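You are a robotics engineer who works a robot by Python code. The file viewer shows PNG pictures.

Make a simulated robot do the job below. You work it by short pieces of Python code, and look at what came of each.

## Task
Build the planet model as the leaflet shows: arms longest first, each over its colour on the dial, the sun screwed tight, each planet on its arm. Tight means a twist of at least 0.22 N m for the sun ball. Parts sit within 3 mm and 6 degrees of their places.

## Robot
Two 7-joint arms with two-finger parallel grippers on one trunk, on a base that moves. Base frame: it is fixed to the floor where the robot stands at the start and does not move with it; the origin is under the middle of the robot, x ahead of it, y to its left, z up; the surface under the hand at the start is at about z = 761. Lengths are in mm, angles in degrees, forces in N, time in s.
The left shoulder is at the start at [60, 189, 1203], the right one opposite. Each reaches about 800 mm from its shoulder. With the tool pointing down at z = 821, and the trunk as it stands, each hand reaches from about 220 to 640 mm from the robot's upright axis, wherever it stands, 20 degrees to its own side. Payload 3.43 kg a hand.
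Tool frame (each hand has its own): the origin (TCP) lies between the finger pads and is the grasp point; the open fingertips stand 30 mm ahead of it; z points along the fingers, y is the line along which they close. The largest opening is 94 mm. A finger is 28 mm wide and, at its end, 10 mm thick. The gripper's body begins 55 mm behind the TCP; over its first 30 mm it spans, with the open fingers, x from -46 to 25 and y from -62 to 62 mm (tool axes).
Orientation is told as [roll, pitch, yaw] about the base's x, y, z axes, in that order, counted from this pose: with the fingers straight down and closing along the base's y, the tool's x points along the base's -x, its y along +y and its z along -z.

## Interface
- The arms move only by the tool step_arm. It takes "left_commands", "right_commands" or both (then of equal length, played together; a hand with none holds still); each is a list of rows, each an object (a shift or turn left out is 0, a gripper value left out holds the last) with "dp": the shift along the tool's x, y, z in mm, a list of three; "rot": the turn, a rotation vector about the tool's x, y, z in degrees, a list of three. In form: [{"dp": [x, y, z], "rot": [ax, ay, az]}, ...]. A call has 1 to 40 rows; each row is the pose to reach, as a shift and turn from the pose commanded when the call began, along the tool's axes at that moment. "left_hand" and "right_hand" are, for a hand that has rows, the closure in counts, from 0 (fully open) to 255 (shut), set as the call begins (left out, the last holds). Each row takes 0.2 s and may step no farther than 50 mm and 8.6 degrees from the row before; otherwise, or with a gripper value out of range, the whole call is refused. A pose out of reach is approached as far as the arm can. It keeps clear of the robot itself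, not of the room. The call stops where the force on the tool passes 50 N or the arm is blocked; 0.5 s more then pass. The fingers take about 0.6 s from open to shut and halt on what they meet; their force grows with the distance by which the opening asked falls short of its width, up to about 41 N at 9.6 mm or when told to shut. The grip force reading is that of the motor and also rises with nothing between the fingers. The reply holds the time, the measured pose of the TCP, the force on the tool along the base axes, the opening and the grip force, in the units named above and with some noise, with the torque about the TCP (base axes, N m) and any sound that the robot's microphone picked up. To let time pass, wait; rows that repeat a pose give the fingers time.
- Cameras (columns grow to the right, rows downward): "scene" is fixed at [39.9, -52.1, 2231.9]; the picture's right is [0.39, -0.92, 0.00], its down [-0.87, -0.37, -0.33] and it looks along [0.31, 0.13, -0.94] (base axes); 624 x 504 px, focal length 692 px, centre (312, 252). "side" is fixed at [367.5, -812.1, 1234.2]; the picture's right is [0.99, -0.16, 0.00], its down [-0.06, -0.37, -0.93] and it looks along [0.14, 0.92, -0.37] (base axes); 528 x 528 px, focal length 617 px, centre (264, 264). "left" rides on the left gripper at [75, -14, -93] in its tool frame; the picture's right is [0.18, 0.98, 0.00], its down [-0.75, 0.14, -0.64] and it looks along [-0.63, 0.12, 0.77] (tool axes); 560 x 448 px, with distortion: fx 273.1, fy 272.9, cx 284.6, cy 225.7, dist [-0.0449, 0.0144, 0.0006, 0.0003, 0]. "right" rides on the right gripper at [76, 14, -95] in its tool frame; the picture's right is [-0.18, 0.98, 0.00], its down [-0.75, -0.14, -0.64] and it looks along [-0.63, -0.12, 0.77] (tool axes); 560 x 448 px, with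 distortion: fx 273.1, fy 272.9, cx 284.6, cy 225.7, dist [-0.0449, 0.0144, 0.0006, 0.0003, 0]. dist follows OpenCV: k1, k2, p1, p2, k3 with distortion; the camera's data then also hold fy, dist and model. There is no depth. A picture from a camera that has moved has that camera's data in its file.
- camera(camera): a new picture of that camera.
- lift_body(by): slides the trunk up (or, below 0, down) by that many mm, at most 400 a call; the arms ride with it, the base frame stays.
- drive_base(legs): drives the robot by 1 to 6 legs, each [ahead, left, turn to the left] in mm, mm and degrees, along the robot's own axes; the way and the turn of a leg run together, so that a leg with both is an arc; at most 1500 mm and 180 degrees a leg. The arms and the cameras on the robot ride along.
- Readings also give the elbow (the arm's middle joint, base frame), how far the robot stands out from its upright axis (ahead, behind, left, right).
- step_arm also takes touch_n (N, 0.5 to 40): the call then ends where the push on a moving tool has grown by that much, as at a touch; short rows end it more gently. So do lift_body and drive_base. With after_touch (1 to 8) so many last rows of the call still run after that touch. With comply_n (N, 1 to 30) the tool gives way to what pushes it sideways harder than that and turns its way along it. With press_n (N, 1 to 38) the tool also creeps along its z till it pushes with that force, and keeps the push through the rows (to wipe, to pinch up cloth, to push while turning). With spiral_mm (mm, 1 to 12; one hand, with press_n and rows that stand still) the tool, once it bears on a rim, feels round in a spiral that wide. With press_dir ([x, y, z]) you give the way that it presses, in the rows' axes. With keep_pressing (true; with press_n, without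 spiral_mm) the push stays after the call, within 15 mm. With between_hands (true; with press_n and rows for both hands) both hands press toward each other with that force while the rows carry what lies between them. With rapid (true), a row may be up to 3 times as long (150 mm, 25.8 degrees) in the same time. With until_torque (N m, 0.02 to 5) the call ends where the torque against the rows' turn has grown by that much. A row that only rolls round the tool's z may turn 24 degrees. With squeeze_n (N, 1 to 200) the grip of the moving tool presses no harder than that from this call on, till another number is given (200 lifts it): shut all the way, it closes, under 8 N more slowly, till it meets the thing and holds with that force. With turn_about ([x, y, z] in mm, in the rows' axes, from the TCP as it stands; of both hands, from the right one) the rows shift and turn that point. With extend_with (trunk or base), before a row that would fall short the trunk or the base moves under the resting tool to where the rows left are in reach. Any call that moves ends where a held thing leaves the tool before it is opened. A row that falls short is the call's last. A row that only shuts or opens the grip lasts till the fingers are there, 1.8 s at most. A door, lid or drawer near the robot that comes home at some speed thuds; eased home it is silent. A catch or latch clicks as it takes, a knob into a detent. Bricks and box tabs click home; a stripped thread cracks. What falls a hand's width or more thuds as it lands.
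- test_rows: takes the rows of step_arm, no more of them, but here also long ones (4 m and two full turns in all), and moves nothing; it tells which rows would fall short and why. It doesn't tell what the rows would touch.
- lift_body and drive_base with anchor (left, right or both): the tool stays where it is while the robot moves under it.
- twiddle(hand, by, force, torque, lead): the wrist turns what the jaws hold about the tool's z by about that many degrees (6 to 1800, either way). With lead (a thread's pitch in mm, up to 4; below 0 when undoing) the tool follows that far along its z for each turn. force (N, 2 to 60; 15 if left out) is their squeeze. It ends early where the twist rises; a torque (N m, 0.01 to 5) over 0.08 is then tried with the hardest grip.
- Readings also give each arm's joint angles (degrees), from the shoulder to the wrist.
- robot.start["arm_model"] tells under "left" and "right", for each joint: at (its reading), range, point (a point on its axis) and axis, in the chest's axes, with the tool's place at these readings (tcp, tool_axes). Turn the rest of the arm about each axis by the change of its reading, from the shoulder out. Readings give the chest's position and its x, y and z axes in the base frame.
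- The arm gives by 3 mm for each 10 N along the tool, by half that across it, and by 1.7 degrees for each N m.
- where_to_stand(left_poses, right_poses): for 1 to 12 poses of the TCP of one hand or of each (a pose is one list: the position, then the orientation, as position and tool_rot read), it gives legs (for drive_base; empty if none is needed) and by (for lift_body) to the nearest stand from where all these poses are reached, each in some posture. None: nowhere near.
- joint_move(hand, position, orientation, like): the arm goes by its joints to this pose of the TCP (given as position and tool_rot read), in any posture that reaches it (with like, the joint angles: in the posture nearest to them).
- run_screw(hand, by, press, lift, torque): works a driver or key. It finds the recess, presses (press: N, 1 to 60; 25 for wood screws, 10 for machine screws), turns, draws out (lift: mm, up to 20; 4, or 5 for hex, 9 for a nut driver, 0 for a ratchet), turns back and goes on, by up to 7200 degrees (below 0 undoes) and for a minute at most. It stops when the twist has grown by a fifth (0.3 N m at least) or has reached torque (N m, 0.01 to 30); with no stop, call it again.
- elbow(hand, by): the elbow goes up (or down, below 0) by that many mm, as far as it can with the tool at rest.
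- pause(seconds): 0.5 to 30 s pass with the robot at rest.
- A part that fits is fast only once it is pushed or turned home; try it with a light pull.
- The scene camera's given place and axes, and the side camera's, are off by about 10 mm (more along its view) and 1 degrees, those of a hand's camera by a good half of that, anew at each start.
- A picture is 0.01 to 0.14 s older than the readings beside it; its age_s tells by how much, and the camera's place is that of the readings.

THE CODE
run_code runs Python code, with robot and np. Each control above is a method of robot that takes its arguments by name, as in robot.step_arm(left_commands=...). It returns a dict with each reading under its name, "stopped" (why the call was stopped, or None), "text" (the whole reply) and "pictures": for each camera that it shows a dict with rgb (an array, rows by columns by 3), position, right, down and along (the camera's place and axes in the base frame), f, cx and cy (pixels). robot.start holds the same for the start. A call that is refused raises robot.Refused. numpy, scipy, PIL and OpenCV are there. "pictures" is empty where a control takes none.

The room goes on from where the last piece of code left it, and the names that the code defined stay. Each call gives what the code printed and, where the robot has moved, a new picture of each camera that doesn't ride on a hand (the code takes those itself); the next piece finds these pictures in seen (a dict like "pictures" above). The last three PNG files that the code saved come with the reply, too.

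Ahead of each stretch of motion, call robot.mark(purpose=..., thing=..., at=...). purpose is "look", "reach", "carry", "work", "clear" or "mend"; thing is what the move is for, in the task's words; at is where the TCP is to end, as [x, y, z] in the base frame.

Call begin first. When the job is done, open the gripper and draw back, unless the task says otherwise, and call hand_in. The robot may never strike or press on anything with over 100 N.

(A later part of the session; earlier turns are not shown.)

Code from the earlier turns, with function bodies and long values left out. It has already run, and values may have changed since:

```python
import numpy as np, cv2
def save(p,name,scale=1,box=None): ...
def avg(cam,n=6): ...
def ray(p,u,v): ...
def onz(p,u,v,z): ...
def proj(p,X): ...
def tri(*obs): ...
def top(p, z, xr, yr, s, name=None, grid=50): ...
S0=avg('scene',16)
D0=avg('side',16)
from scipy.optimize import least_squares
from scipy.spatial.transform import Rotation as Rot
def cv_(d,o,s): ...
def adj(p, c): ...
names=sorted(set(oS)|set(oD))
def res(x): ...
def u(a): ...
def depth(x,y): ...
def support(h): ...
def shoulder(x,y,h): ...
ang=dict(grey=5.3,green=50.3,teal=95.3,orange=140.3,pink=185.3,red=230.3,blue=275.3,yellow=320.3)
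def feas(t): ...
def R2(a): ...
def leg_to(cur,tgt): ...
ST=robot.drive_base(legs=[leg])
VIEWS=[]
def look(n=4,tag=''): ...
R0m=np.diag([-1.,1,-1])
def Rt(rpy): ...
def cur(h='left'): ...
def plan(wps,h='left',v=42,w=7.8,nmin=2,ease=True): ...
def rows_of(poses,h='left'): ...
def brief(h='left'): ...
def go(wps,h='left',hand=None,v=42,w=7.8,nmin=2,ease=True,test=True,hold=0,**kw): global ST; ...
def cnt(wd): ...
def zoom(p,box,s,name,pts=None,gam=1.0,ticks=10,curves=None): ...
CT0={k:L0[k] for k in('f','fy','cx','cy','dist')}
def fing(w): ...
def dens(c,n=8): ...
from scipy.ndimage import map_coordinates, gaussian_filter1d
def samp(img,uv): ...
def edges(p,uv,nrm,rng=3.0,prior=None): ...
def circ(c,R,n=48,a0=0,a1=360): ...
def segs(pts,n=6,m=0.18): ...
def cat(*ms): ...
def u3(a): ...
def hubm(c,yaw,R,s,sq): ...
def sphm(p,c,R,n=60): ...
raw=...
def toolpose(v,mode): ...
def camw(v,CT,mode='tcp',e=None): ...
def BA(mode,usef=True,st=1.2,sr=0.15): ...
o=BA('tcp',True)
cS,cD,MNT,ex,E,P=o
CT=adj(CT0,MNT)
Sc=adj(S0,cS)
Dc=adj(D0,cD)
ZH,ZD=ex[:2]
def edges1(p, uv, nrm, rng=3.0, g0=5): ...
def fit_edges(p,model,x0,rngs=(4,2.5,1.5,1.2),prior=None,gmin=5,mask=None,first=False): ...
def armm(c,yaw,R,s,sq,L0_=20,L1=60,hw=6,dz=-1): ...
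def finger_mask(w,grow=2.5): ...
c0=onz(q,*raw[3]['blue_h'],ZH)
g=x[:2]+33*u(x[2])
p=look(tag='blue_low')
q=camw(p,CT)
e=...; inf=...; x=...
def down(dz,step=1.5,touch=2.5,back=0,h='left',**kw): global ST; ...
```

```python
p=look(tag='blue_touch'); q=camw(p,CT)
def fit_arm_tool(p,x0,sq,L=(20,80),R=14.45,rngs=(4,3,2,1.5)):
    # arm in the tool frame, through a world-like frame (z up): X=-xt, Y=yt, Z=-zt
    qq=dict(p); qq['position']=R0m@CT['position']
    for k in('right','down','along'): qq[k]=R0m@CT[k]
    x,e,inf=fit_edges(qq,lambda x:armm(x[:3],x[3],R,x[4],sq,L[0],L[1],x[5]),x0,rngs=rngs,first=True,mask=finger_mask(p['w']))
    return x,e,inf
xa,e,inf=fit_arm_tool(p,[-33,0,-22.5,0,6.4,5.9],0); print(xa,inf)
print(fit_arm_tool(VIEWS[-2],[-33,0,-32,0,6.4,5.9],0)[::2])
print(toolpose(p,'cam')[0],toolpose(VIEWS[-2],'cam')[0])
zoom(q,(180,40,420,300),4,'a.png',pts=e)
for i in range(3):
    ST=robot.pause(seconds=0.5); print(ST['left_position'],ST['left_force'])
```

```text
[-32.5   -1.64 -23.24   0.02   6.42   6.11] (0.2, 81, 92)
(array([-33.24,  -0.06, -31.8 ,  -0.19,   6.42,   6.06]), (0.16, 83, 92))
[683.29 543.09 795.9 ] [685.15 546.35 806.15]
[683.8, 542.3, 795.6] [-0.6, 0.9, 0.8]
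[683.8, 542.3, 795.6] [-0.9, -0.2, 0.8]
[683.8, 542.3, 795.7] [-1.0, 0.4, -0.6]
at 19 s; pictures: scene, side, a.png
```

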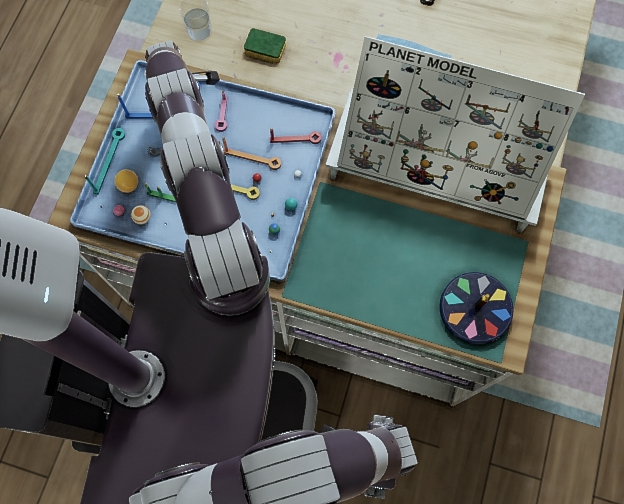

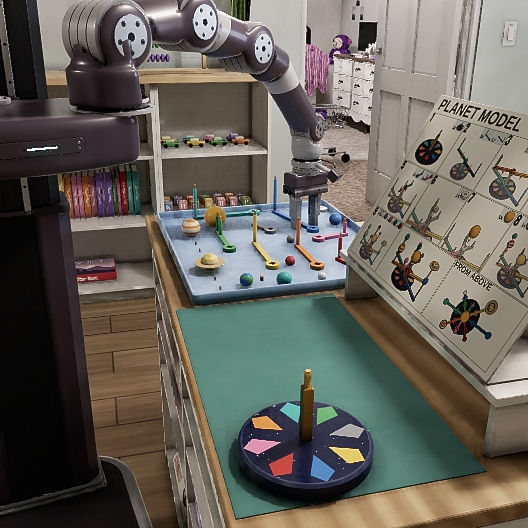

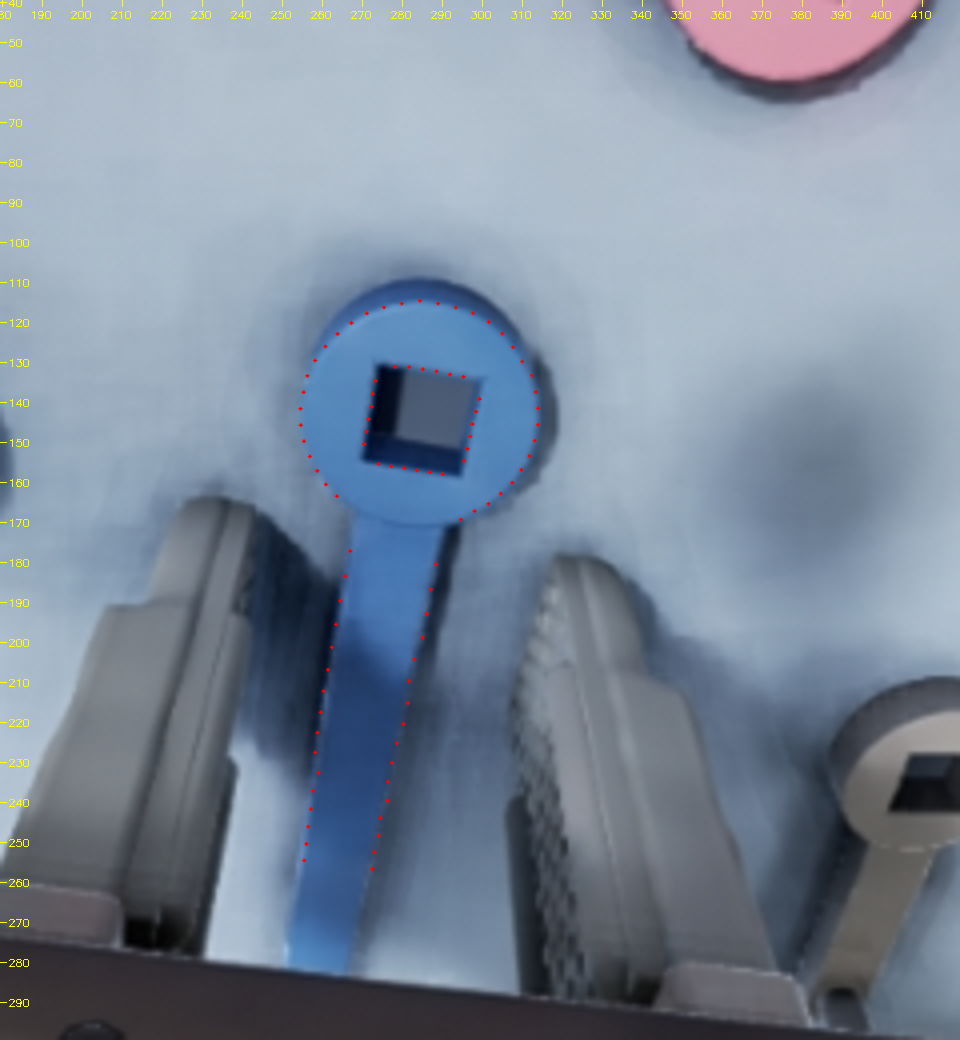

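```python
def tmove(d,hand=None,n=1,hold=0,rot=(0,0,0),h='left',**kw):
    global ST
    rows=[{'dp':[float(a*(i+1)/n) for a in d],'rot':[float(a*(i+1)/n) for a in rot]} for i in range(n)]; rows+=[rows[-1]]*hold
    a={h+'_commands':rows}
    if hand is not None: a[h+'_hand']=int(hand)
    ST=robot.step_arm(**a,**kw); brief(h); return ST
def brief(h='left'):
    print('t',ST['time'],'| pos',ST[h+'_position'],ST[h+'_tool_rot'],'F',ST[h+'_force'],'M',ST[h+'_moment'],'w',ST[h+'_width'],ST[h+'_finger_force'],'q',ST[h+'_joint angles'],'cz',ST['chest position'][2])
    known=('time','left_','right_','trunk','robot x','stands','chest','left joints allow','right joints allow')
    ex=[l for l in ST['text'].split('\n') if not l.startswith(known)]
    if ex: print('  >>',ex)
tmove([0,-1.2,-0.3],hand=255,hold=3)
p=look(tag='blue_grip'); q=camw(p,CT)
xa,e,inf=fit_arm_tool(p,[-32.5,0,-23.3,0,6.4,5.9],0,L=(0,0)); print(xa,inf)
zoom(q,(180,40,420,300),4,'a.png',pts=e);
```

```text
t 19.6 | pos [685.8, 542.5, 796.1] [-0.1, 0.1, 113.0] F [0.9, -0.2, 0.9] M [0.06, 0.03, -0.02] w 10.6 40.8 q [116.7, 83.5, 10.6, 42.3, 0.0, 43.4, 71.7] cz 1203.1
[-31.53  -0.   -23.64   0.45   6.46   5.9 ] (0.13, 54, 60)
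at 20 s; pictures: scene, side, a.png
```

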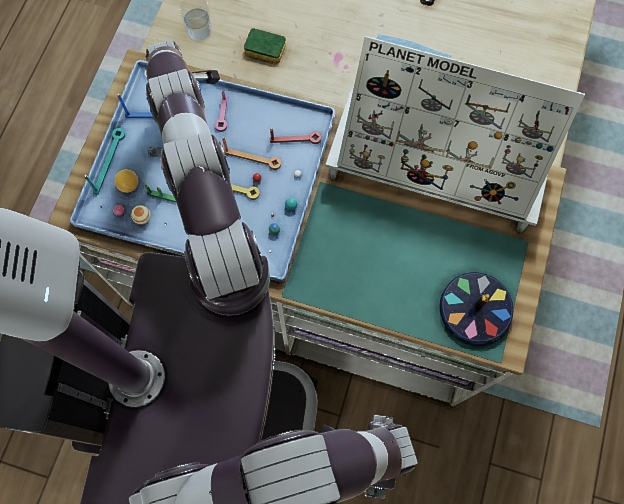

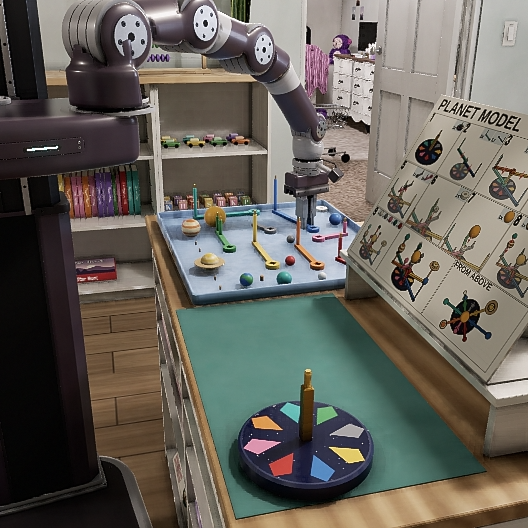

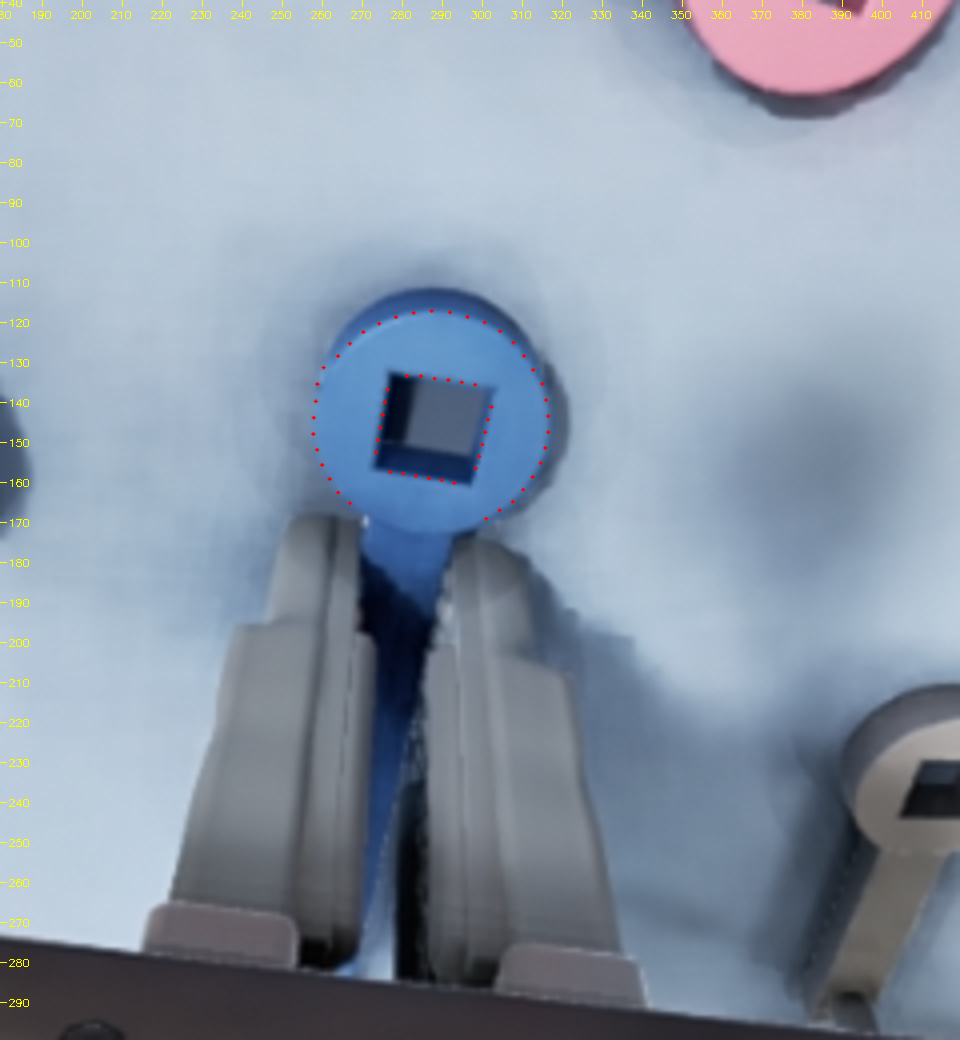

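```python
def leaf_clear(pts):
    # distance to the leaflet and its stand (rough, conservative)
    pts=np.atleast_2d(pts); x,y,z=pts.T
    xf=655+(145-y)*0.104+np.maximum(z-852,0)*0.554
    dx=(xf-x)*np.where(z>852,0.87,1); yl=170+(x-665)*0.104
    dy=np.maximum(y-yl,(-300+(x-665)*0.104)-y); dz=z-1120
    return np.max([dx,dy,dz],0)
def hand_pts(L=0,hpost=0,sgn=-1):
    pts=[[sx*14,sy*35,30] for sx in(-1,1) for sy in(-1,1)]+[[x_,sy*68,z] for x_ in(-48,27) for sy in(-1,1) for z in(-55,-110)]+[[x_,y_,z] for x_ in(80,122) for y_ in(-38,12) for z in(-98,-140)]
    if L: pts+=[[sgn*(L+6-32),0,32],[sgn*(L+6-32),0,24-hpost]]
    return np.array(pts,float)
def check(wps,pts,**kw):
    ps=plan(wps,**kw); sh=shoulder(*ST['robot x, y, heading'])
    cl=[leaf_clear(q[:3]+pts@Rt(q[3:]).T).min() for q in ps]; r=np.hypot(*(ps[:,:2]-sh).T)
    print('rows',len(ps),'leaflet clearance',round(min(cl)),'at',ps[np.argmin(cl)],'radius',r.min().round(),r.max().round()); return min(cl)
CD=np.mean([P[n] for n in names if n[:3] in('di_','do_')],0)[:2]; print(CD,P['screw'])
A0=np.mean([((np.degrees(np.arctan2(*(P['do_'+c][:2]-CD)[::-1]))-ang[c]+180)%360)-180 for c in ang]); print(A0)
yaw=ang['blue']+A0-360; g=CD+31.5*u(yaw); c=cur()
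wps=[[c[0],c[1],830,0,0,113],[660,505,905,0,0,100],[560,300,945,0,0,45],[510,0,945,0,0,-30],[*g,928,0,0,yaw]]
assert check(wps,hand_pts(165,87))>25
robot.mark(purpose='carry',thing='blue arm',at=[float(g[0]),float(g[1]),816])
go(wps)
p=look(tag='blue_over'); save(p,'l.png',2)
```

```text
[ 509.57 -246.79] [ 509.42 -245.34  874.18]
0.18150176658499717
rows 29 leaflet clearance 19 at [525.96 157.91 945.     0.     0.     7.94] radius 242.0 527.0
Traceback (most recent call last):
  File "code21", line 21, in <module>
    assert check(wps,hand_pts(165,87))>25
           ^^^^^^^^^^^^^^^^^^^^^^^^^^^^^^
AssertionError
at 20 s; pictures: none, as the robot has not moved
```

```python
wps=[[c[0],c[1],830,0,0,113],[660,505,905,0,0,95],[555,330,950,0,0,15],[522,50,950,0,0,-45],[*g,928,0,0,yaw]]
assert check(wps,hand_pts(165,87))>25
robot.mark(purpose='carry',thing='blue arm',at=[float(g[0]),float(g[1]),816])
go(wps)
p=look(tag='blue_over'); save(p,'l.png',2)
```

```text
rows 32 leaflet clearance 17 at [535.16 209.51 950.     0.     0.   -15.59] radius 245.0 527.0
Traceback (most recent call last):
  File "code22", line 3, in <module>
    assert check(wps,hand_pts(165,87))>25
           ^^^^^^^^^^^^^^^^^^^^^^^^^^^^^^
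AssertionError
at 20 s; pictures: none, as the robot has not moved
```

```python
wps=[[c[0],c[1],830,0,0,113],[655,505,915,0,0,98],[535,300,965,0,0,35],[512,50,965,0,0,-35],[*g,928,0,0,yaw]]
assert check(wps,hand_pts(165,87))>25
robot.mark(purpose='carry',thing='blue arm',at=[float(g[0]),float(g[1]),816])
go(wps)
p=look(tag='blue_over'); save(p,'l.png',2)
```

```text
rows 31 leaflet clearance 31 at [519.65 193.37 965.     0.     0.     2.21] radius 232.0 527.0
left hand would fall short: row 27, 28, 29, 30, 31 (row 27: joint 7 at its end (1 is at the shoulder); short by 21.0 mm and 172.0 degrees; another posture of the arm reaches the last pose; with extend_with the robot looks for a place from which the rows are in reach)
Traceback (most recent call last):
  File "code23", line 5, in <module>
    go(wps)
    ~~^^^^^
  File "code11", line 36, in go
    if 'short' in t: print(t); raise RuntimeError('short')
                               ^^^^^^^^^^^^^^^^^^^^^^^^^^^
RuntimeError: short
at 20 s; pictures: scene, side
```

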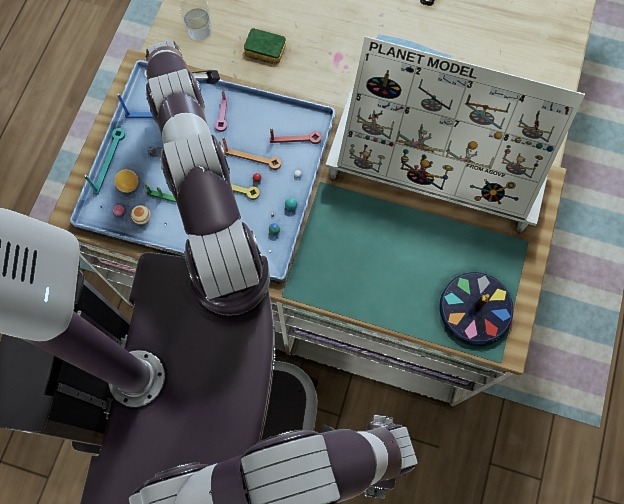

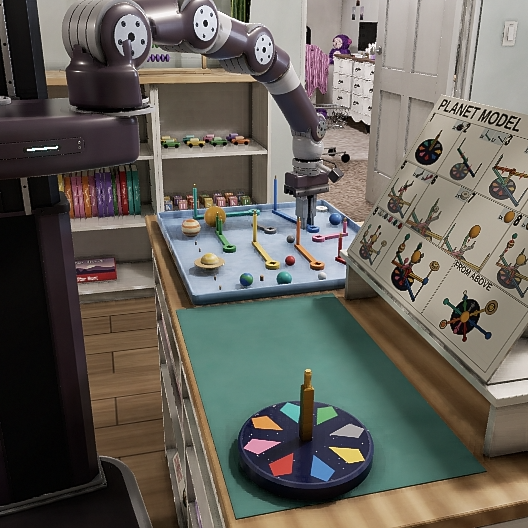

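```python
def rows_of(poses,h='left'):
    c=cur(h); Rc=Rt(c[3:]); rows=[]; prev=np.zeros(3)
    for q in poses:
        r=np.degrees(Rot.from_matrix(Rc.T@Rt(q[3:])).as_rotvec()); n=np.linalg.norm(r)
        if n>1e-6: r=min([r,r-360*r/n],key=lambda a:np.linalg.norm(a-prev))
        prev=r; rows.append({'dp':[float(a) for a in Rc.T@(q[:3]-c[:3])],'rot':[float(a) for a in r]})
    return rows
robot.mark(purpose='carry',thing='blue arm',at=[float(g[0]),float(g[1]),816])
go(wps)
p=look(tag='blue_over'); save(p,'l.png',2)
```

```text
t 26.7 | pos [510.2, -278.7, 923.4] [0.0, 0.3, -84.4] F [0.5, 0.1, -0.5] M [0.03, -0.02, 0.01] w 10.6 40.3 q [10.5, 61.0, 13.2, 58.8, -0.2, 47.2, -19.4] cz 1203.2
at 27 s; pictures: scene, side, l.png
```

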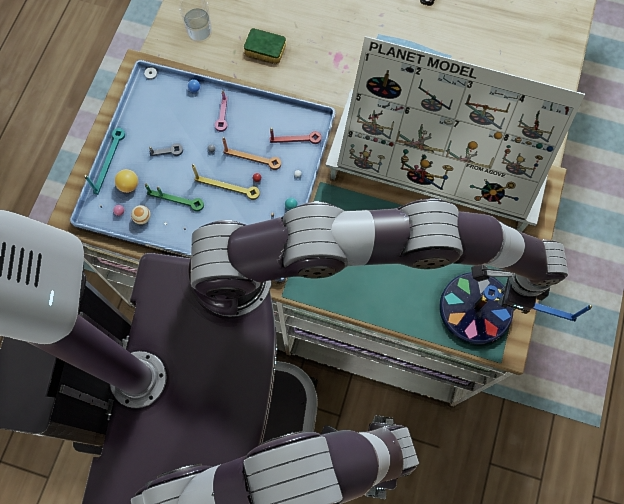

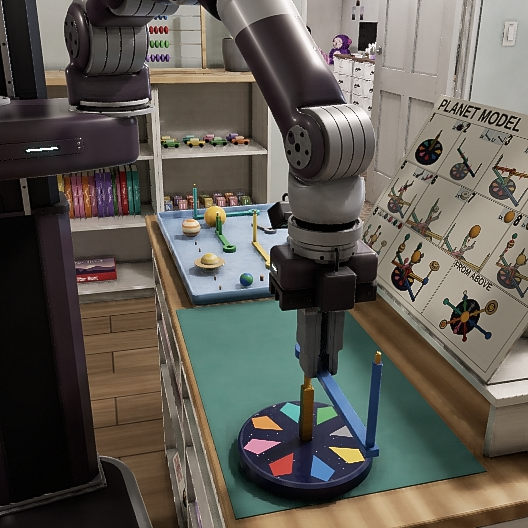

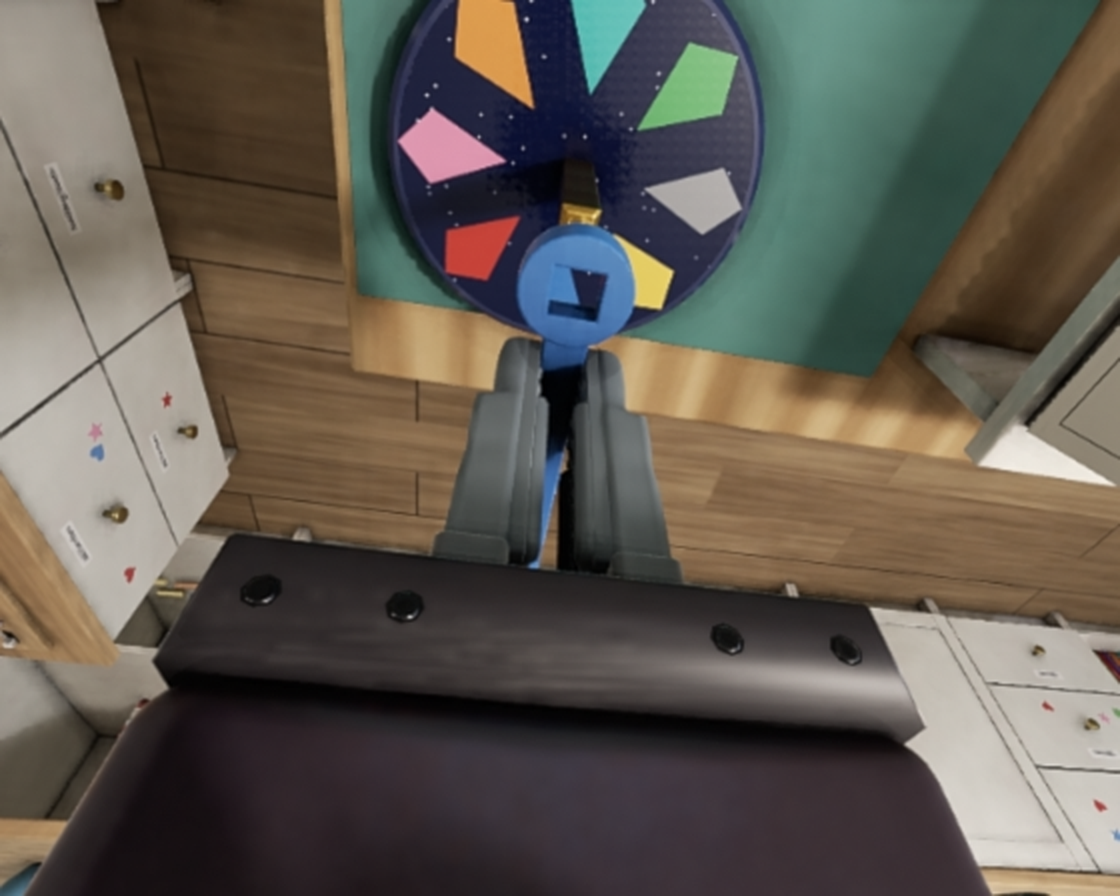

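```python
def toolcam(p):
    qq=dict(p); qq['position']=R0m@CT['position']
    for k in('right','down','along'): qq[k]=R0m@CT[k]
    return qq
def dialm(pose,shape,skip=()):
    # pose: x,y,z,rx,ry,yaw(of grey wedge)
    r0,r1,rs,hs=shape; ms=[]
    for i in range(8):
        if i in skip: continue
        d=u3(45*i); n=u3(45*i+90); ms.append(segs([r0*d,rs*d-hs*n,r1*d,rs*d+hs*n,r0*d],7,0.15))
    a,b=cat(*ms); R=Rot.from_euler('zyx',[pose[5],pose[4],pose[3]],degrees=True).as_matrix()
    return a@R.T+pose[:3],b@R.T+pose[:3]
# shape from the side camera (start picture)
x,e,inf=fit_edges(Dc,lambda x:dialm(np.r_[x[:2],ZD,0,0,x[2]],x[3:]),[*CD,5.5,30,73,59,14],rngs=(4,2.5,1.5,1.2)); print(x,inf); SHP=x[3:].copy()
x2,e2,inf=fit_edges(Sc,lambda x:dialm(np.r_[x[:2],ZD,0,0,x[2]],x[3:],skip=(3,)),x,rngs=(1.5,1.2)); print(x2,inf)
q=camw(p,CT)
def hubmask(c=(287,143),r=34): 
    fm=finger_mask(10.6); return lambda uv: fm(uv)&(np.hypot(*(uv-c).T)>r)
x3,e3,inf=fit_edges(q,lambda x:dialm(np.r_[x[:2],ZD,0,0,x[2]],x[3:]),x,rngs=(6,4,2.5,1.5,1.2),mask=hubmask()); print(x3,inf)
x4,e4,inf=fit_edges(q,lambda x:dialm(x,SHP),[*x3[:2],ZD,0,0,x3[2]],rngs=(2.5,1.5,1.2),mask=hubmask()); print(x4,inf)
x5,e4,inf=fit_edges(q,lambda x:dialm(x,x3[3:]),[*x3[:2],ZD,0,0,x3[2]],rngs=(2.5,1.5,1.2),mask=hubmask()); print(x5,inf)
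xa,e,inf=fit_arm_tool(p,[-31.5,0,-23.6,0,6.4,5.9],0,L=(0,0),rngs=(2,1.5)); print(xa,inf)
print('hub world',p['tcp']+Rt(p['rot'])@(R0m@xa[:3]))
zoom(q,(190,0,390,190),6,'a.png',pts=np.r_[e,e4],gam=0.7);
zoom(seen['side'],(230,290,400,500),5,'b.png');
```

```text
[ 509.5  -246.63    5.53   29.05   73.26   59.9    13.97] (0.1, 222, 224)
[ 509.51 -246.5     5.51   28.83   73.16   60.01   14.1 ] (0.06, 193, 196)
[ 508.11 -244.92    5.58   28.56   72.52   59.2    13.87] (0.06, 161, 224)
[ 508.32 -245.49  781.02   -0.12   -0.09    5.59] (0.07, 161, 224)
[ 508.11 -244.93  783.68   -0.12   -0.1     5.59] (0.06, 161, 224)
[-31.99   0.19 -22.67  -0.69   6.33   5.9 ] (0.12, 49, 60)
hub world [ 507.25 -246.72  900.9 ]
at 27 s; pictures: a.png, b.png
```

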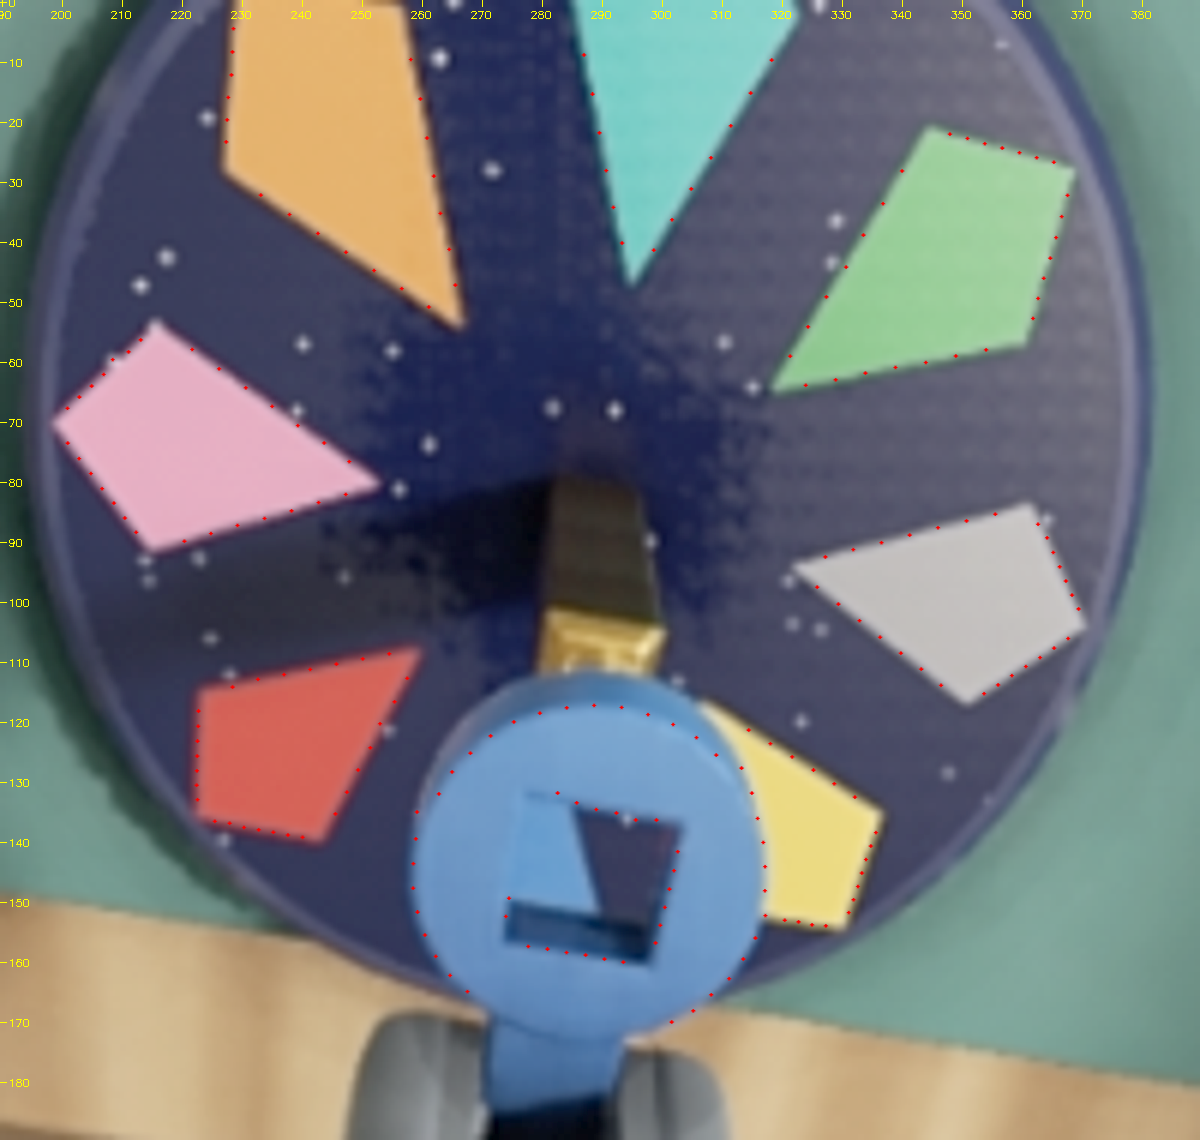

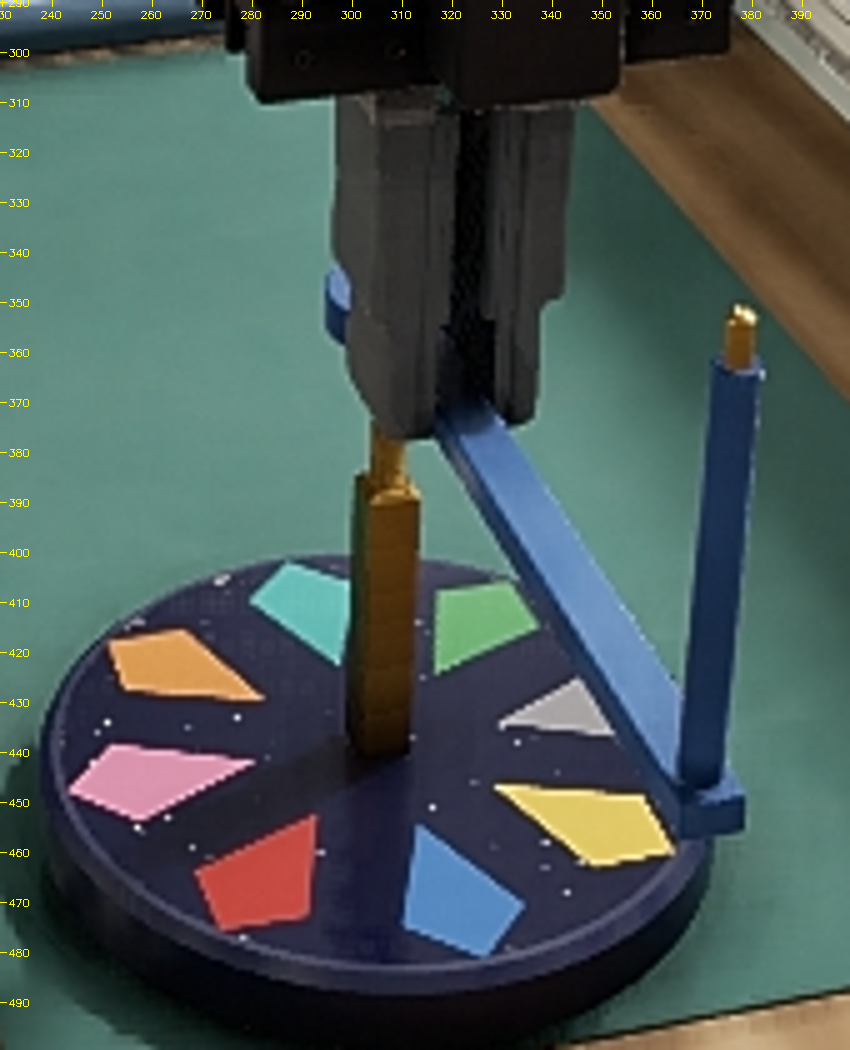

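```python
def zon(p,uv,xy):
    o,d=ray(p,*uv); t=(np.array(xy)-o[:2])@d[:2]/(d[:2]@d[:2]); return (o+t*d)[2]
CD=x[:2].copy(); DY=x[2]
fc=CD+6*u(DY-90)
print('front face foot',zon(Dc,(306.5,440.3),fc),'chamfer start',zon(Dc,(308.5,389.8),fc),'tip',zon(Dc,(220+528/6-.5,350+123/6-.5),CD))
def dial_tool(p,skip=(),maskf=None,init=None,rngs=(6,4,2.5,1.5,1.2)):
    qq=toolcam(p); Rw=Rt(p['rot'])@R0m
    if init is None:
        c0=Rw.T@(np.r_[CD,ZD]-p['tcp']); x0=[*c0,0,0,DY-p['rot'][2]]
    else: x0=init
    x1,e,inf=fit_edges(qq,lambda x:dialm(np.r_[x[:3],0,0,x[3]],SHP,skip),[*x0[:3],x0[5]],rngs=rngs[:3],mask=maskf,prior=lambda x:[(x[2]-x0[2])/2])
    nz=Rw.T@[0,0,1]; rx0,ry0=np.degrees(-nz[1]),np.degrees(nz[0])
    x1,e,inf=fit_edges(qq,lambda x:dialm(x,SHP,skip),[*x1[:3],rx0,ry0,x1[3]],rngs=rngs[-2:],mask=maskf,prior=lambda x:[(x[3]-rx0)/.15,(x[4]-ry0)/.15])
    R=Rot.from_euler('zyx',[x1[5],x1[4],x1[3]],degrees=True).as_matrix()
    print('dial in tool',x1,inf,'tilt by reading',round(rx0,2),round(ry0,2)); return x1,R,e
def hub_err(xd,R,hub,c):
    v=R.T@(np.array(hub)-xd[:3]); ye=((xd[5]+ang[c]-ang['grey']+180)%360)-180
    err=-(R@np.r_[v[:2],0]); print('hub top over dial %.1f'%v[2],'move needed (tool-up frame)',err[:2],'yaw %.2f'%ye); return err,v[2],ye
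def upmove(ds,yaw=0,about=None,hand=None,hold=0,**kw):
    # ds: list of shifts in the tool-up frame (X=-xt,Y=yt,Z=-zt)
    global ST
    n=len(ds); ys=yaw if not np.isscalar(yaw) else [yaw*min(1,(i+1)/max(1,n//2)) for i in range(n)]
    rows=[]
    for d,y in zip(ds,ys):
        d=np.array(d,float)
        if about is not None: a=np.r_[about[:2],0]; d=d+a-Rot.from_euler('z',y,degrees=True).apply(a)
        rows.append({'dp':[float(a) for a in R0m@d],'rot':[0.,0.,float(-y)]})
    rows+=[rows[-1]]*hold
    a={'left_commands':rows}
    if hand is not None: a['left_hand']=int(hand)
    ST=robot.step_arm(**a,**kw); brief(); return ST
HUB=np.array([-31.6,0.03,-23.5])
xd,Rd,e=dial_tool(p,maskf=hubmask()); err,hh,ye=hub_err(xd,Rd,HUB,'blue')
```

```text
front face foot 784.861576286595 chamfer start 853.1621891758937 tip 874.9415789284537
dial in tool [ -32.49    1.37 -142.53    0.04   -0.36   89.99] (0.07, 161, 224) tilt by reading -0.0 -0.3
hub top over dial 119.0 move needed (tool-up frame) [-1.64  1.26] yaw -0.01
at 27 s; pictures: none, as the robot has not moved
```

```python
ax=Rd@[0,0,-1.]
upmove([err*min(1,(i+1)/2)+ax*d for i,d in enumerate([3,8,13,18,23,28,32,35])],yaw=ye,about=HUB,touch_n=4)
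p=look(tag='blue_on_screw')
xd,Rd,e=dial_tool(p,maskf=hubmask()); err,hh,ye=hub_err(xd,Rd,HUB,'blue')
xa,e2,inf=fit_arm_tool(p,[*HUB,0,6.4,5.9],0,L=(0,0),rngs=(2,1.5)); print(xa,inf)
qq=toolcam(p)
zoom(p,(230,80,350,190),9,'a.png',curves=[proj(qq,xd[:3]+(circ(np.array([0,0,z]),4,40,0,369)[0])@Rd.T) for z in(90.5,)]);
zoom(seen['side'],(260,330,360,460),7,'b.png');
```

```text
t 29.5 | pos [512.1, -274.8, 888.2] [0.0, 0.3, -84.4] F [-0.3, 0.1, 0.3] M [0.05, -0.01, 0.01] w 10.6 41.0 q [10.7, 65.4, 13.9, 56.5, -0.2, 44.4, -19.7] cz 1203.2
dial in tool [ -29.93    0.01 -107.16    0.07   -0.42   89.97] (0.08, 167, 224) tilt by reading -0.0 -0.3
hub top over dial 83.7 move needed (tool-up frame) [ 1.05 -0.13] yaw -0.03
[-32.03   0.14 -22.45  -0.27   6.36   5.9 ] (0.11, 47, 60)
at 30 s; pictures: scene, side, a.png, b.png
```

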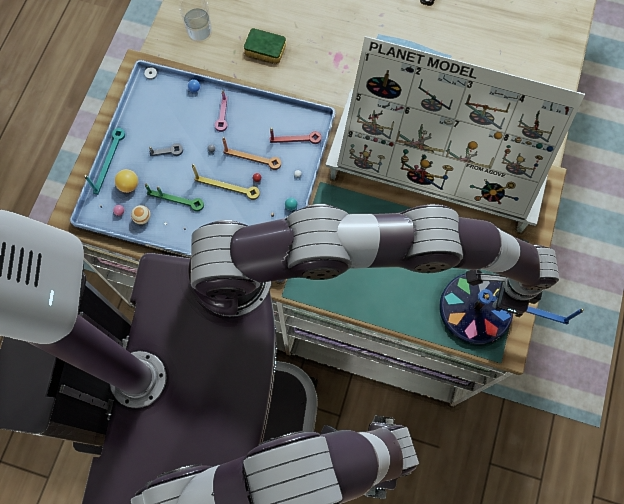

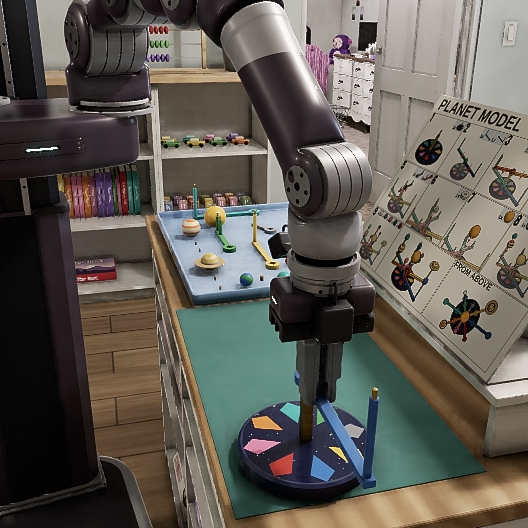

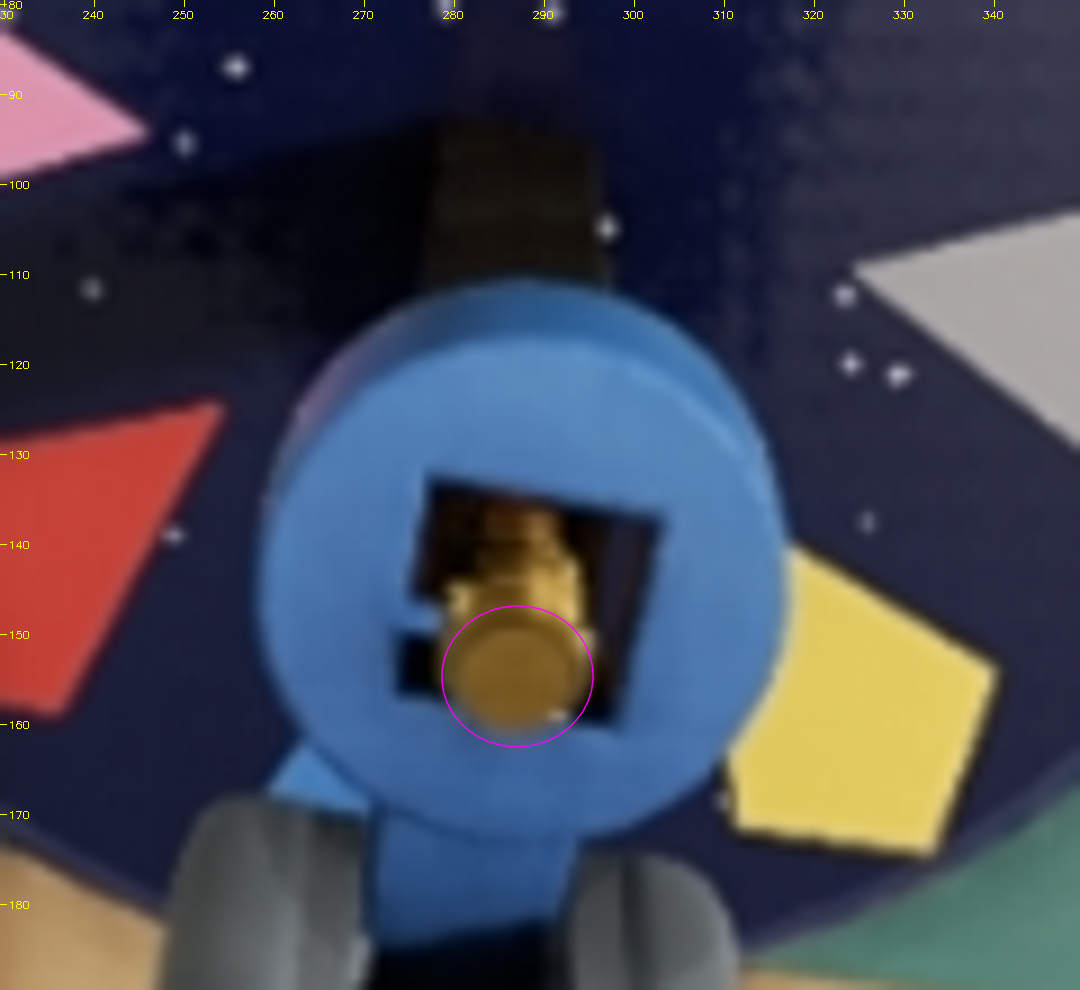

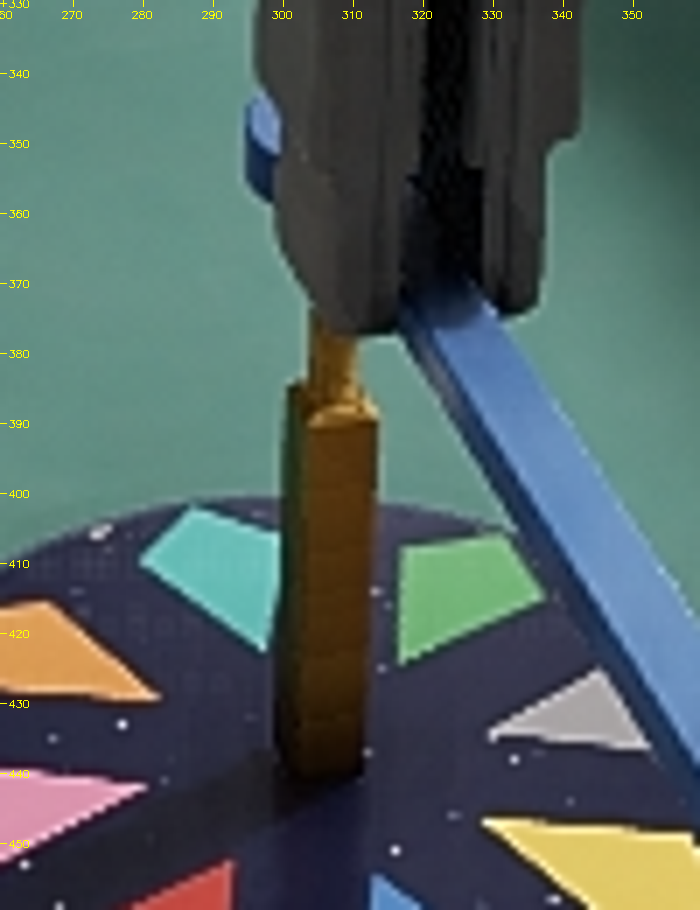

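```python
robot.mark(purpose='work',thing='blue arm',at=[512,-278,816])
ax=Rd@[0,0,-1.]
upmove([err+ax*d for i,d in enumerate([0.5,2,4,6,8,11,15,20])],yaw=ye,about=HUB,touch_n=6)
p=look(tag='blue_on_sq')
xd,Rd,e=dial_tool(p,maskf=hubmask()); err,hh,ye=hub_err(xd,Rd,HUB,'blue')
xa,e2,inf=fit_arm_tool(p,[*HUB,0,6.4,5.9],0,L=(0,0),rngs=(2,1.5)); print(xa,inf)
qq=toolcam(p)
zoom(p,(230,80,350,210),8,'a.png',curves=[proj(qq,xd[:3]+(circ(np.array([0,0,z]),4,40,0,369)[0])@Rd.T) for z in(90.5,)]);
def dial_side(skip=()):
    d=adj(avg('side',3),cD); x,e,inf=fit_edges(d,lambda x:dialm(np.r_[x[:2],ZD,0,0,x[2]],SHP,skip),[*CD,DY],rngs=(3,2,1.2)); print('dial by side cam',x,inf); return d,x
d,_=dial_side(); zoom(d,(230,330,400,520),5,'b.png');
```

```text
t 31.5 | pos [512.5, -277.2, 868.9] [-0.1, 0.3, -84.4] F [-0.7, -1.0, 0.1] M [-0.02, 0.02, 0.03] w 10.6 41.0 q [10.7, 68.9, 13.4, 53.8, -0.1, 44.1, -19.6] cz 1203.2
dial in tool [-31.8   -0.11 -88.01   0.17  -0.54  89.92] (0.08, 165, 224) tilt by reading 0.1 -0.3
hub top over dial 64.5 move needed (tool-up frame) [-0.8  -0.33] yaw -0.08
[-32.04   0.23 -22.47  -0.17   6.52   5.9 ] (0.2, 46, 60)
dial by side cam [ 509.48 -246.6     5.55] (0.11, 194, 224)
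at 32 s; pictures: scene, side, a.png, b.png
```

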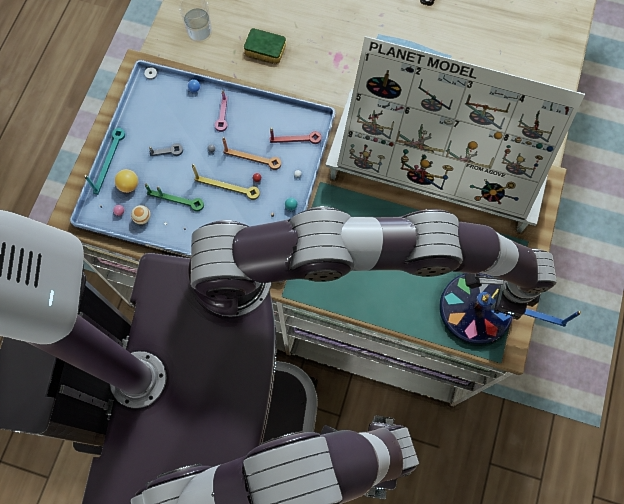

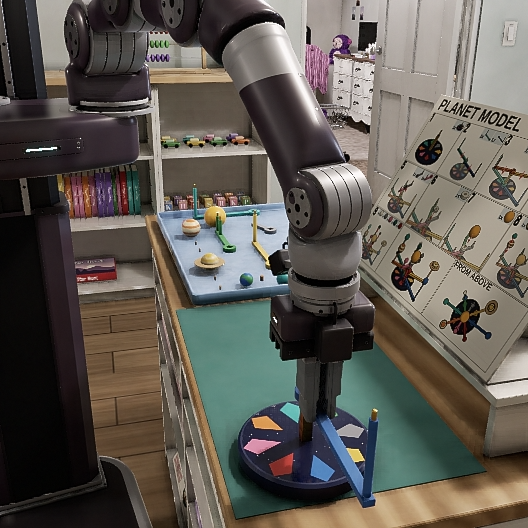

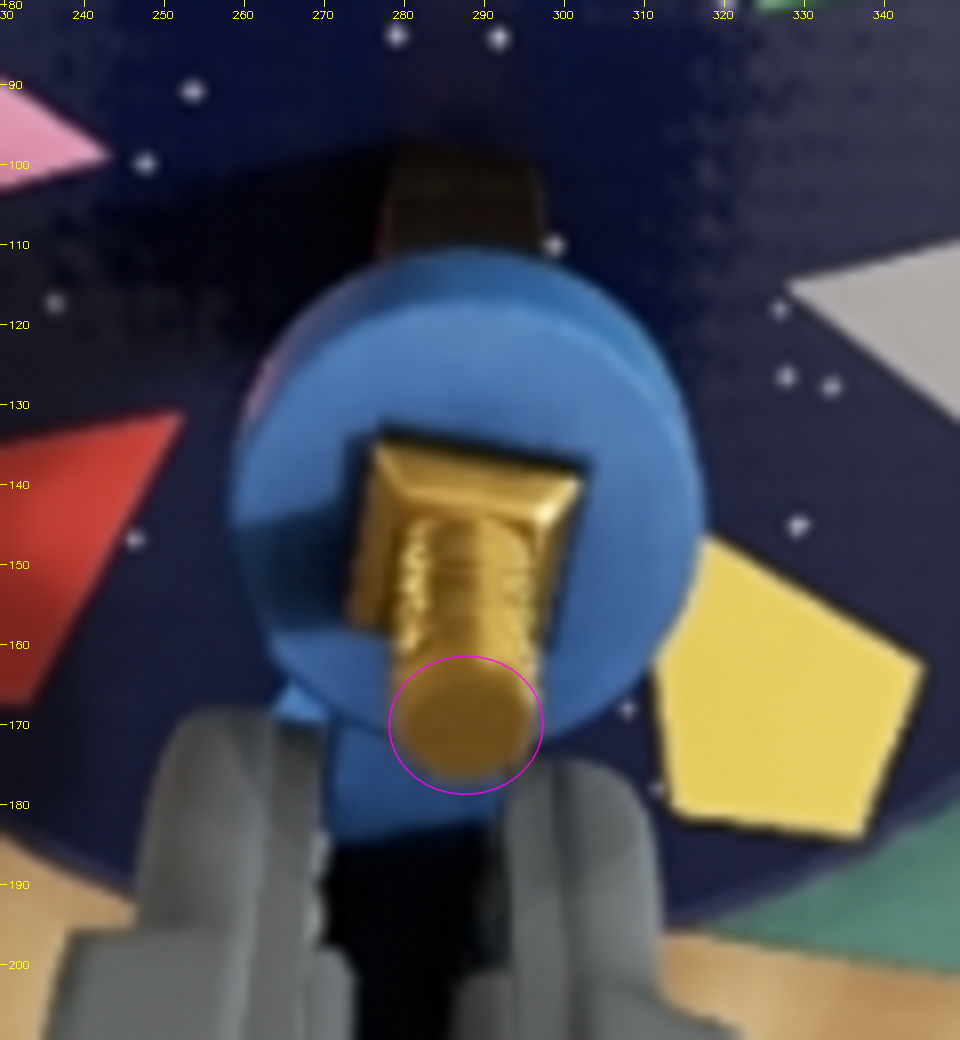

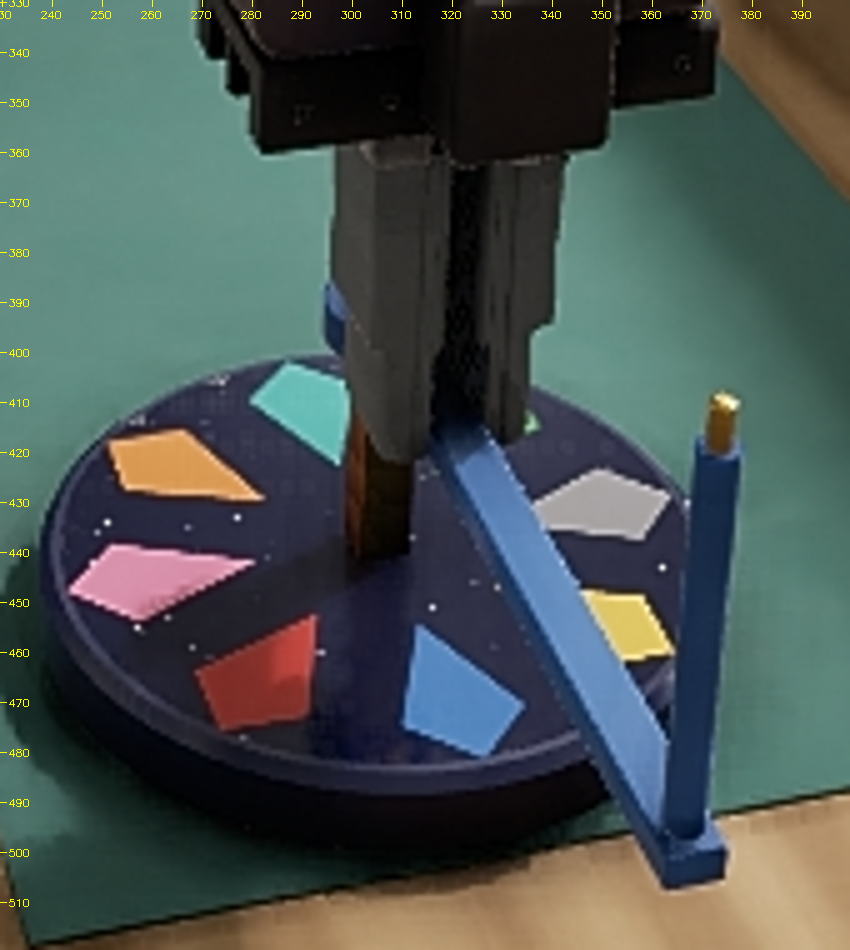

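```python
HUB=np.array([-32.0,0.1,-22.7]); err,hh,ye=hub_err(xd,Rd,HUB,'blue')
ax=Rd@[0,0,-1.]; ax=(ax+np.array([0,0,-1.])*0.3); ax/=np.linalg.norm(ax)
ds=list(np.arange(5,51,5))+[53,55,56,57,58,59,60]
upmove([err*0.6+ax*d for d in ds],touch_n=7)
p=look(tag='blue_seat')
xd,Rd,e=dial_tool(p,maskf=hubmask()); err,hh,ye=hub_err(xd,Rd,HUB,'blue')
save(p,'l.png',2)
d,_=dial_side(); zoom(d,(230,330,400,528),5,'b.png');
```

```text
hub top over dial 65.3 move needed (tool-up frame) [-0.41 -0.4 ] yaw -0.08
t 35.5 | pos [512.8, -275.9, 812.8] [-0.1, -0.1, -84.4] F [-0.8, 0.6, 0.4] M [-0.05, 0.03, 0.06] w 10.6 40.6 q [10.8, 78.8, 12.2, 46.8, 0.3, 42.1, -20.0] cz 1203.1
  >> ["stopped in row 17 (left hand): the force on the tool changed by as much as was asked; the commanded pose now lies on the row's line, as far along as the tool got"]
dial in tool [-31.97  -0.3  -30.96   0.34   0.03  89.9 ] (0.09, 154, 224) tilt by reading 0.1 0.1
hub top over dial 8.3 move needed (tool-up frame) [ 0.04 -0.44] yaw -0.10
dial by side cam [ 509.52 -246.6     5.56] (0.13, 162, 224)
at 35 s; pictures: scene, side, l.png, b.png
```

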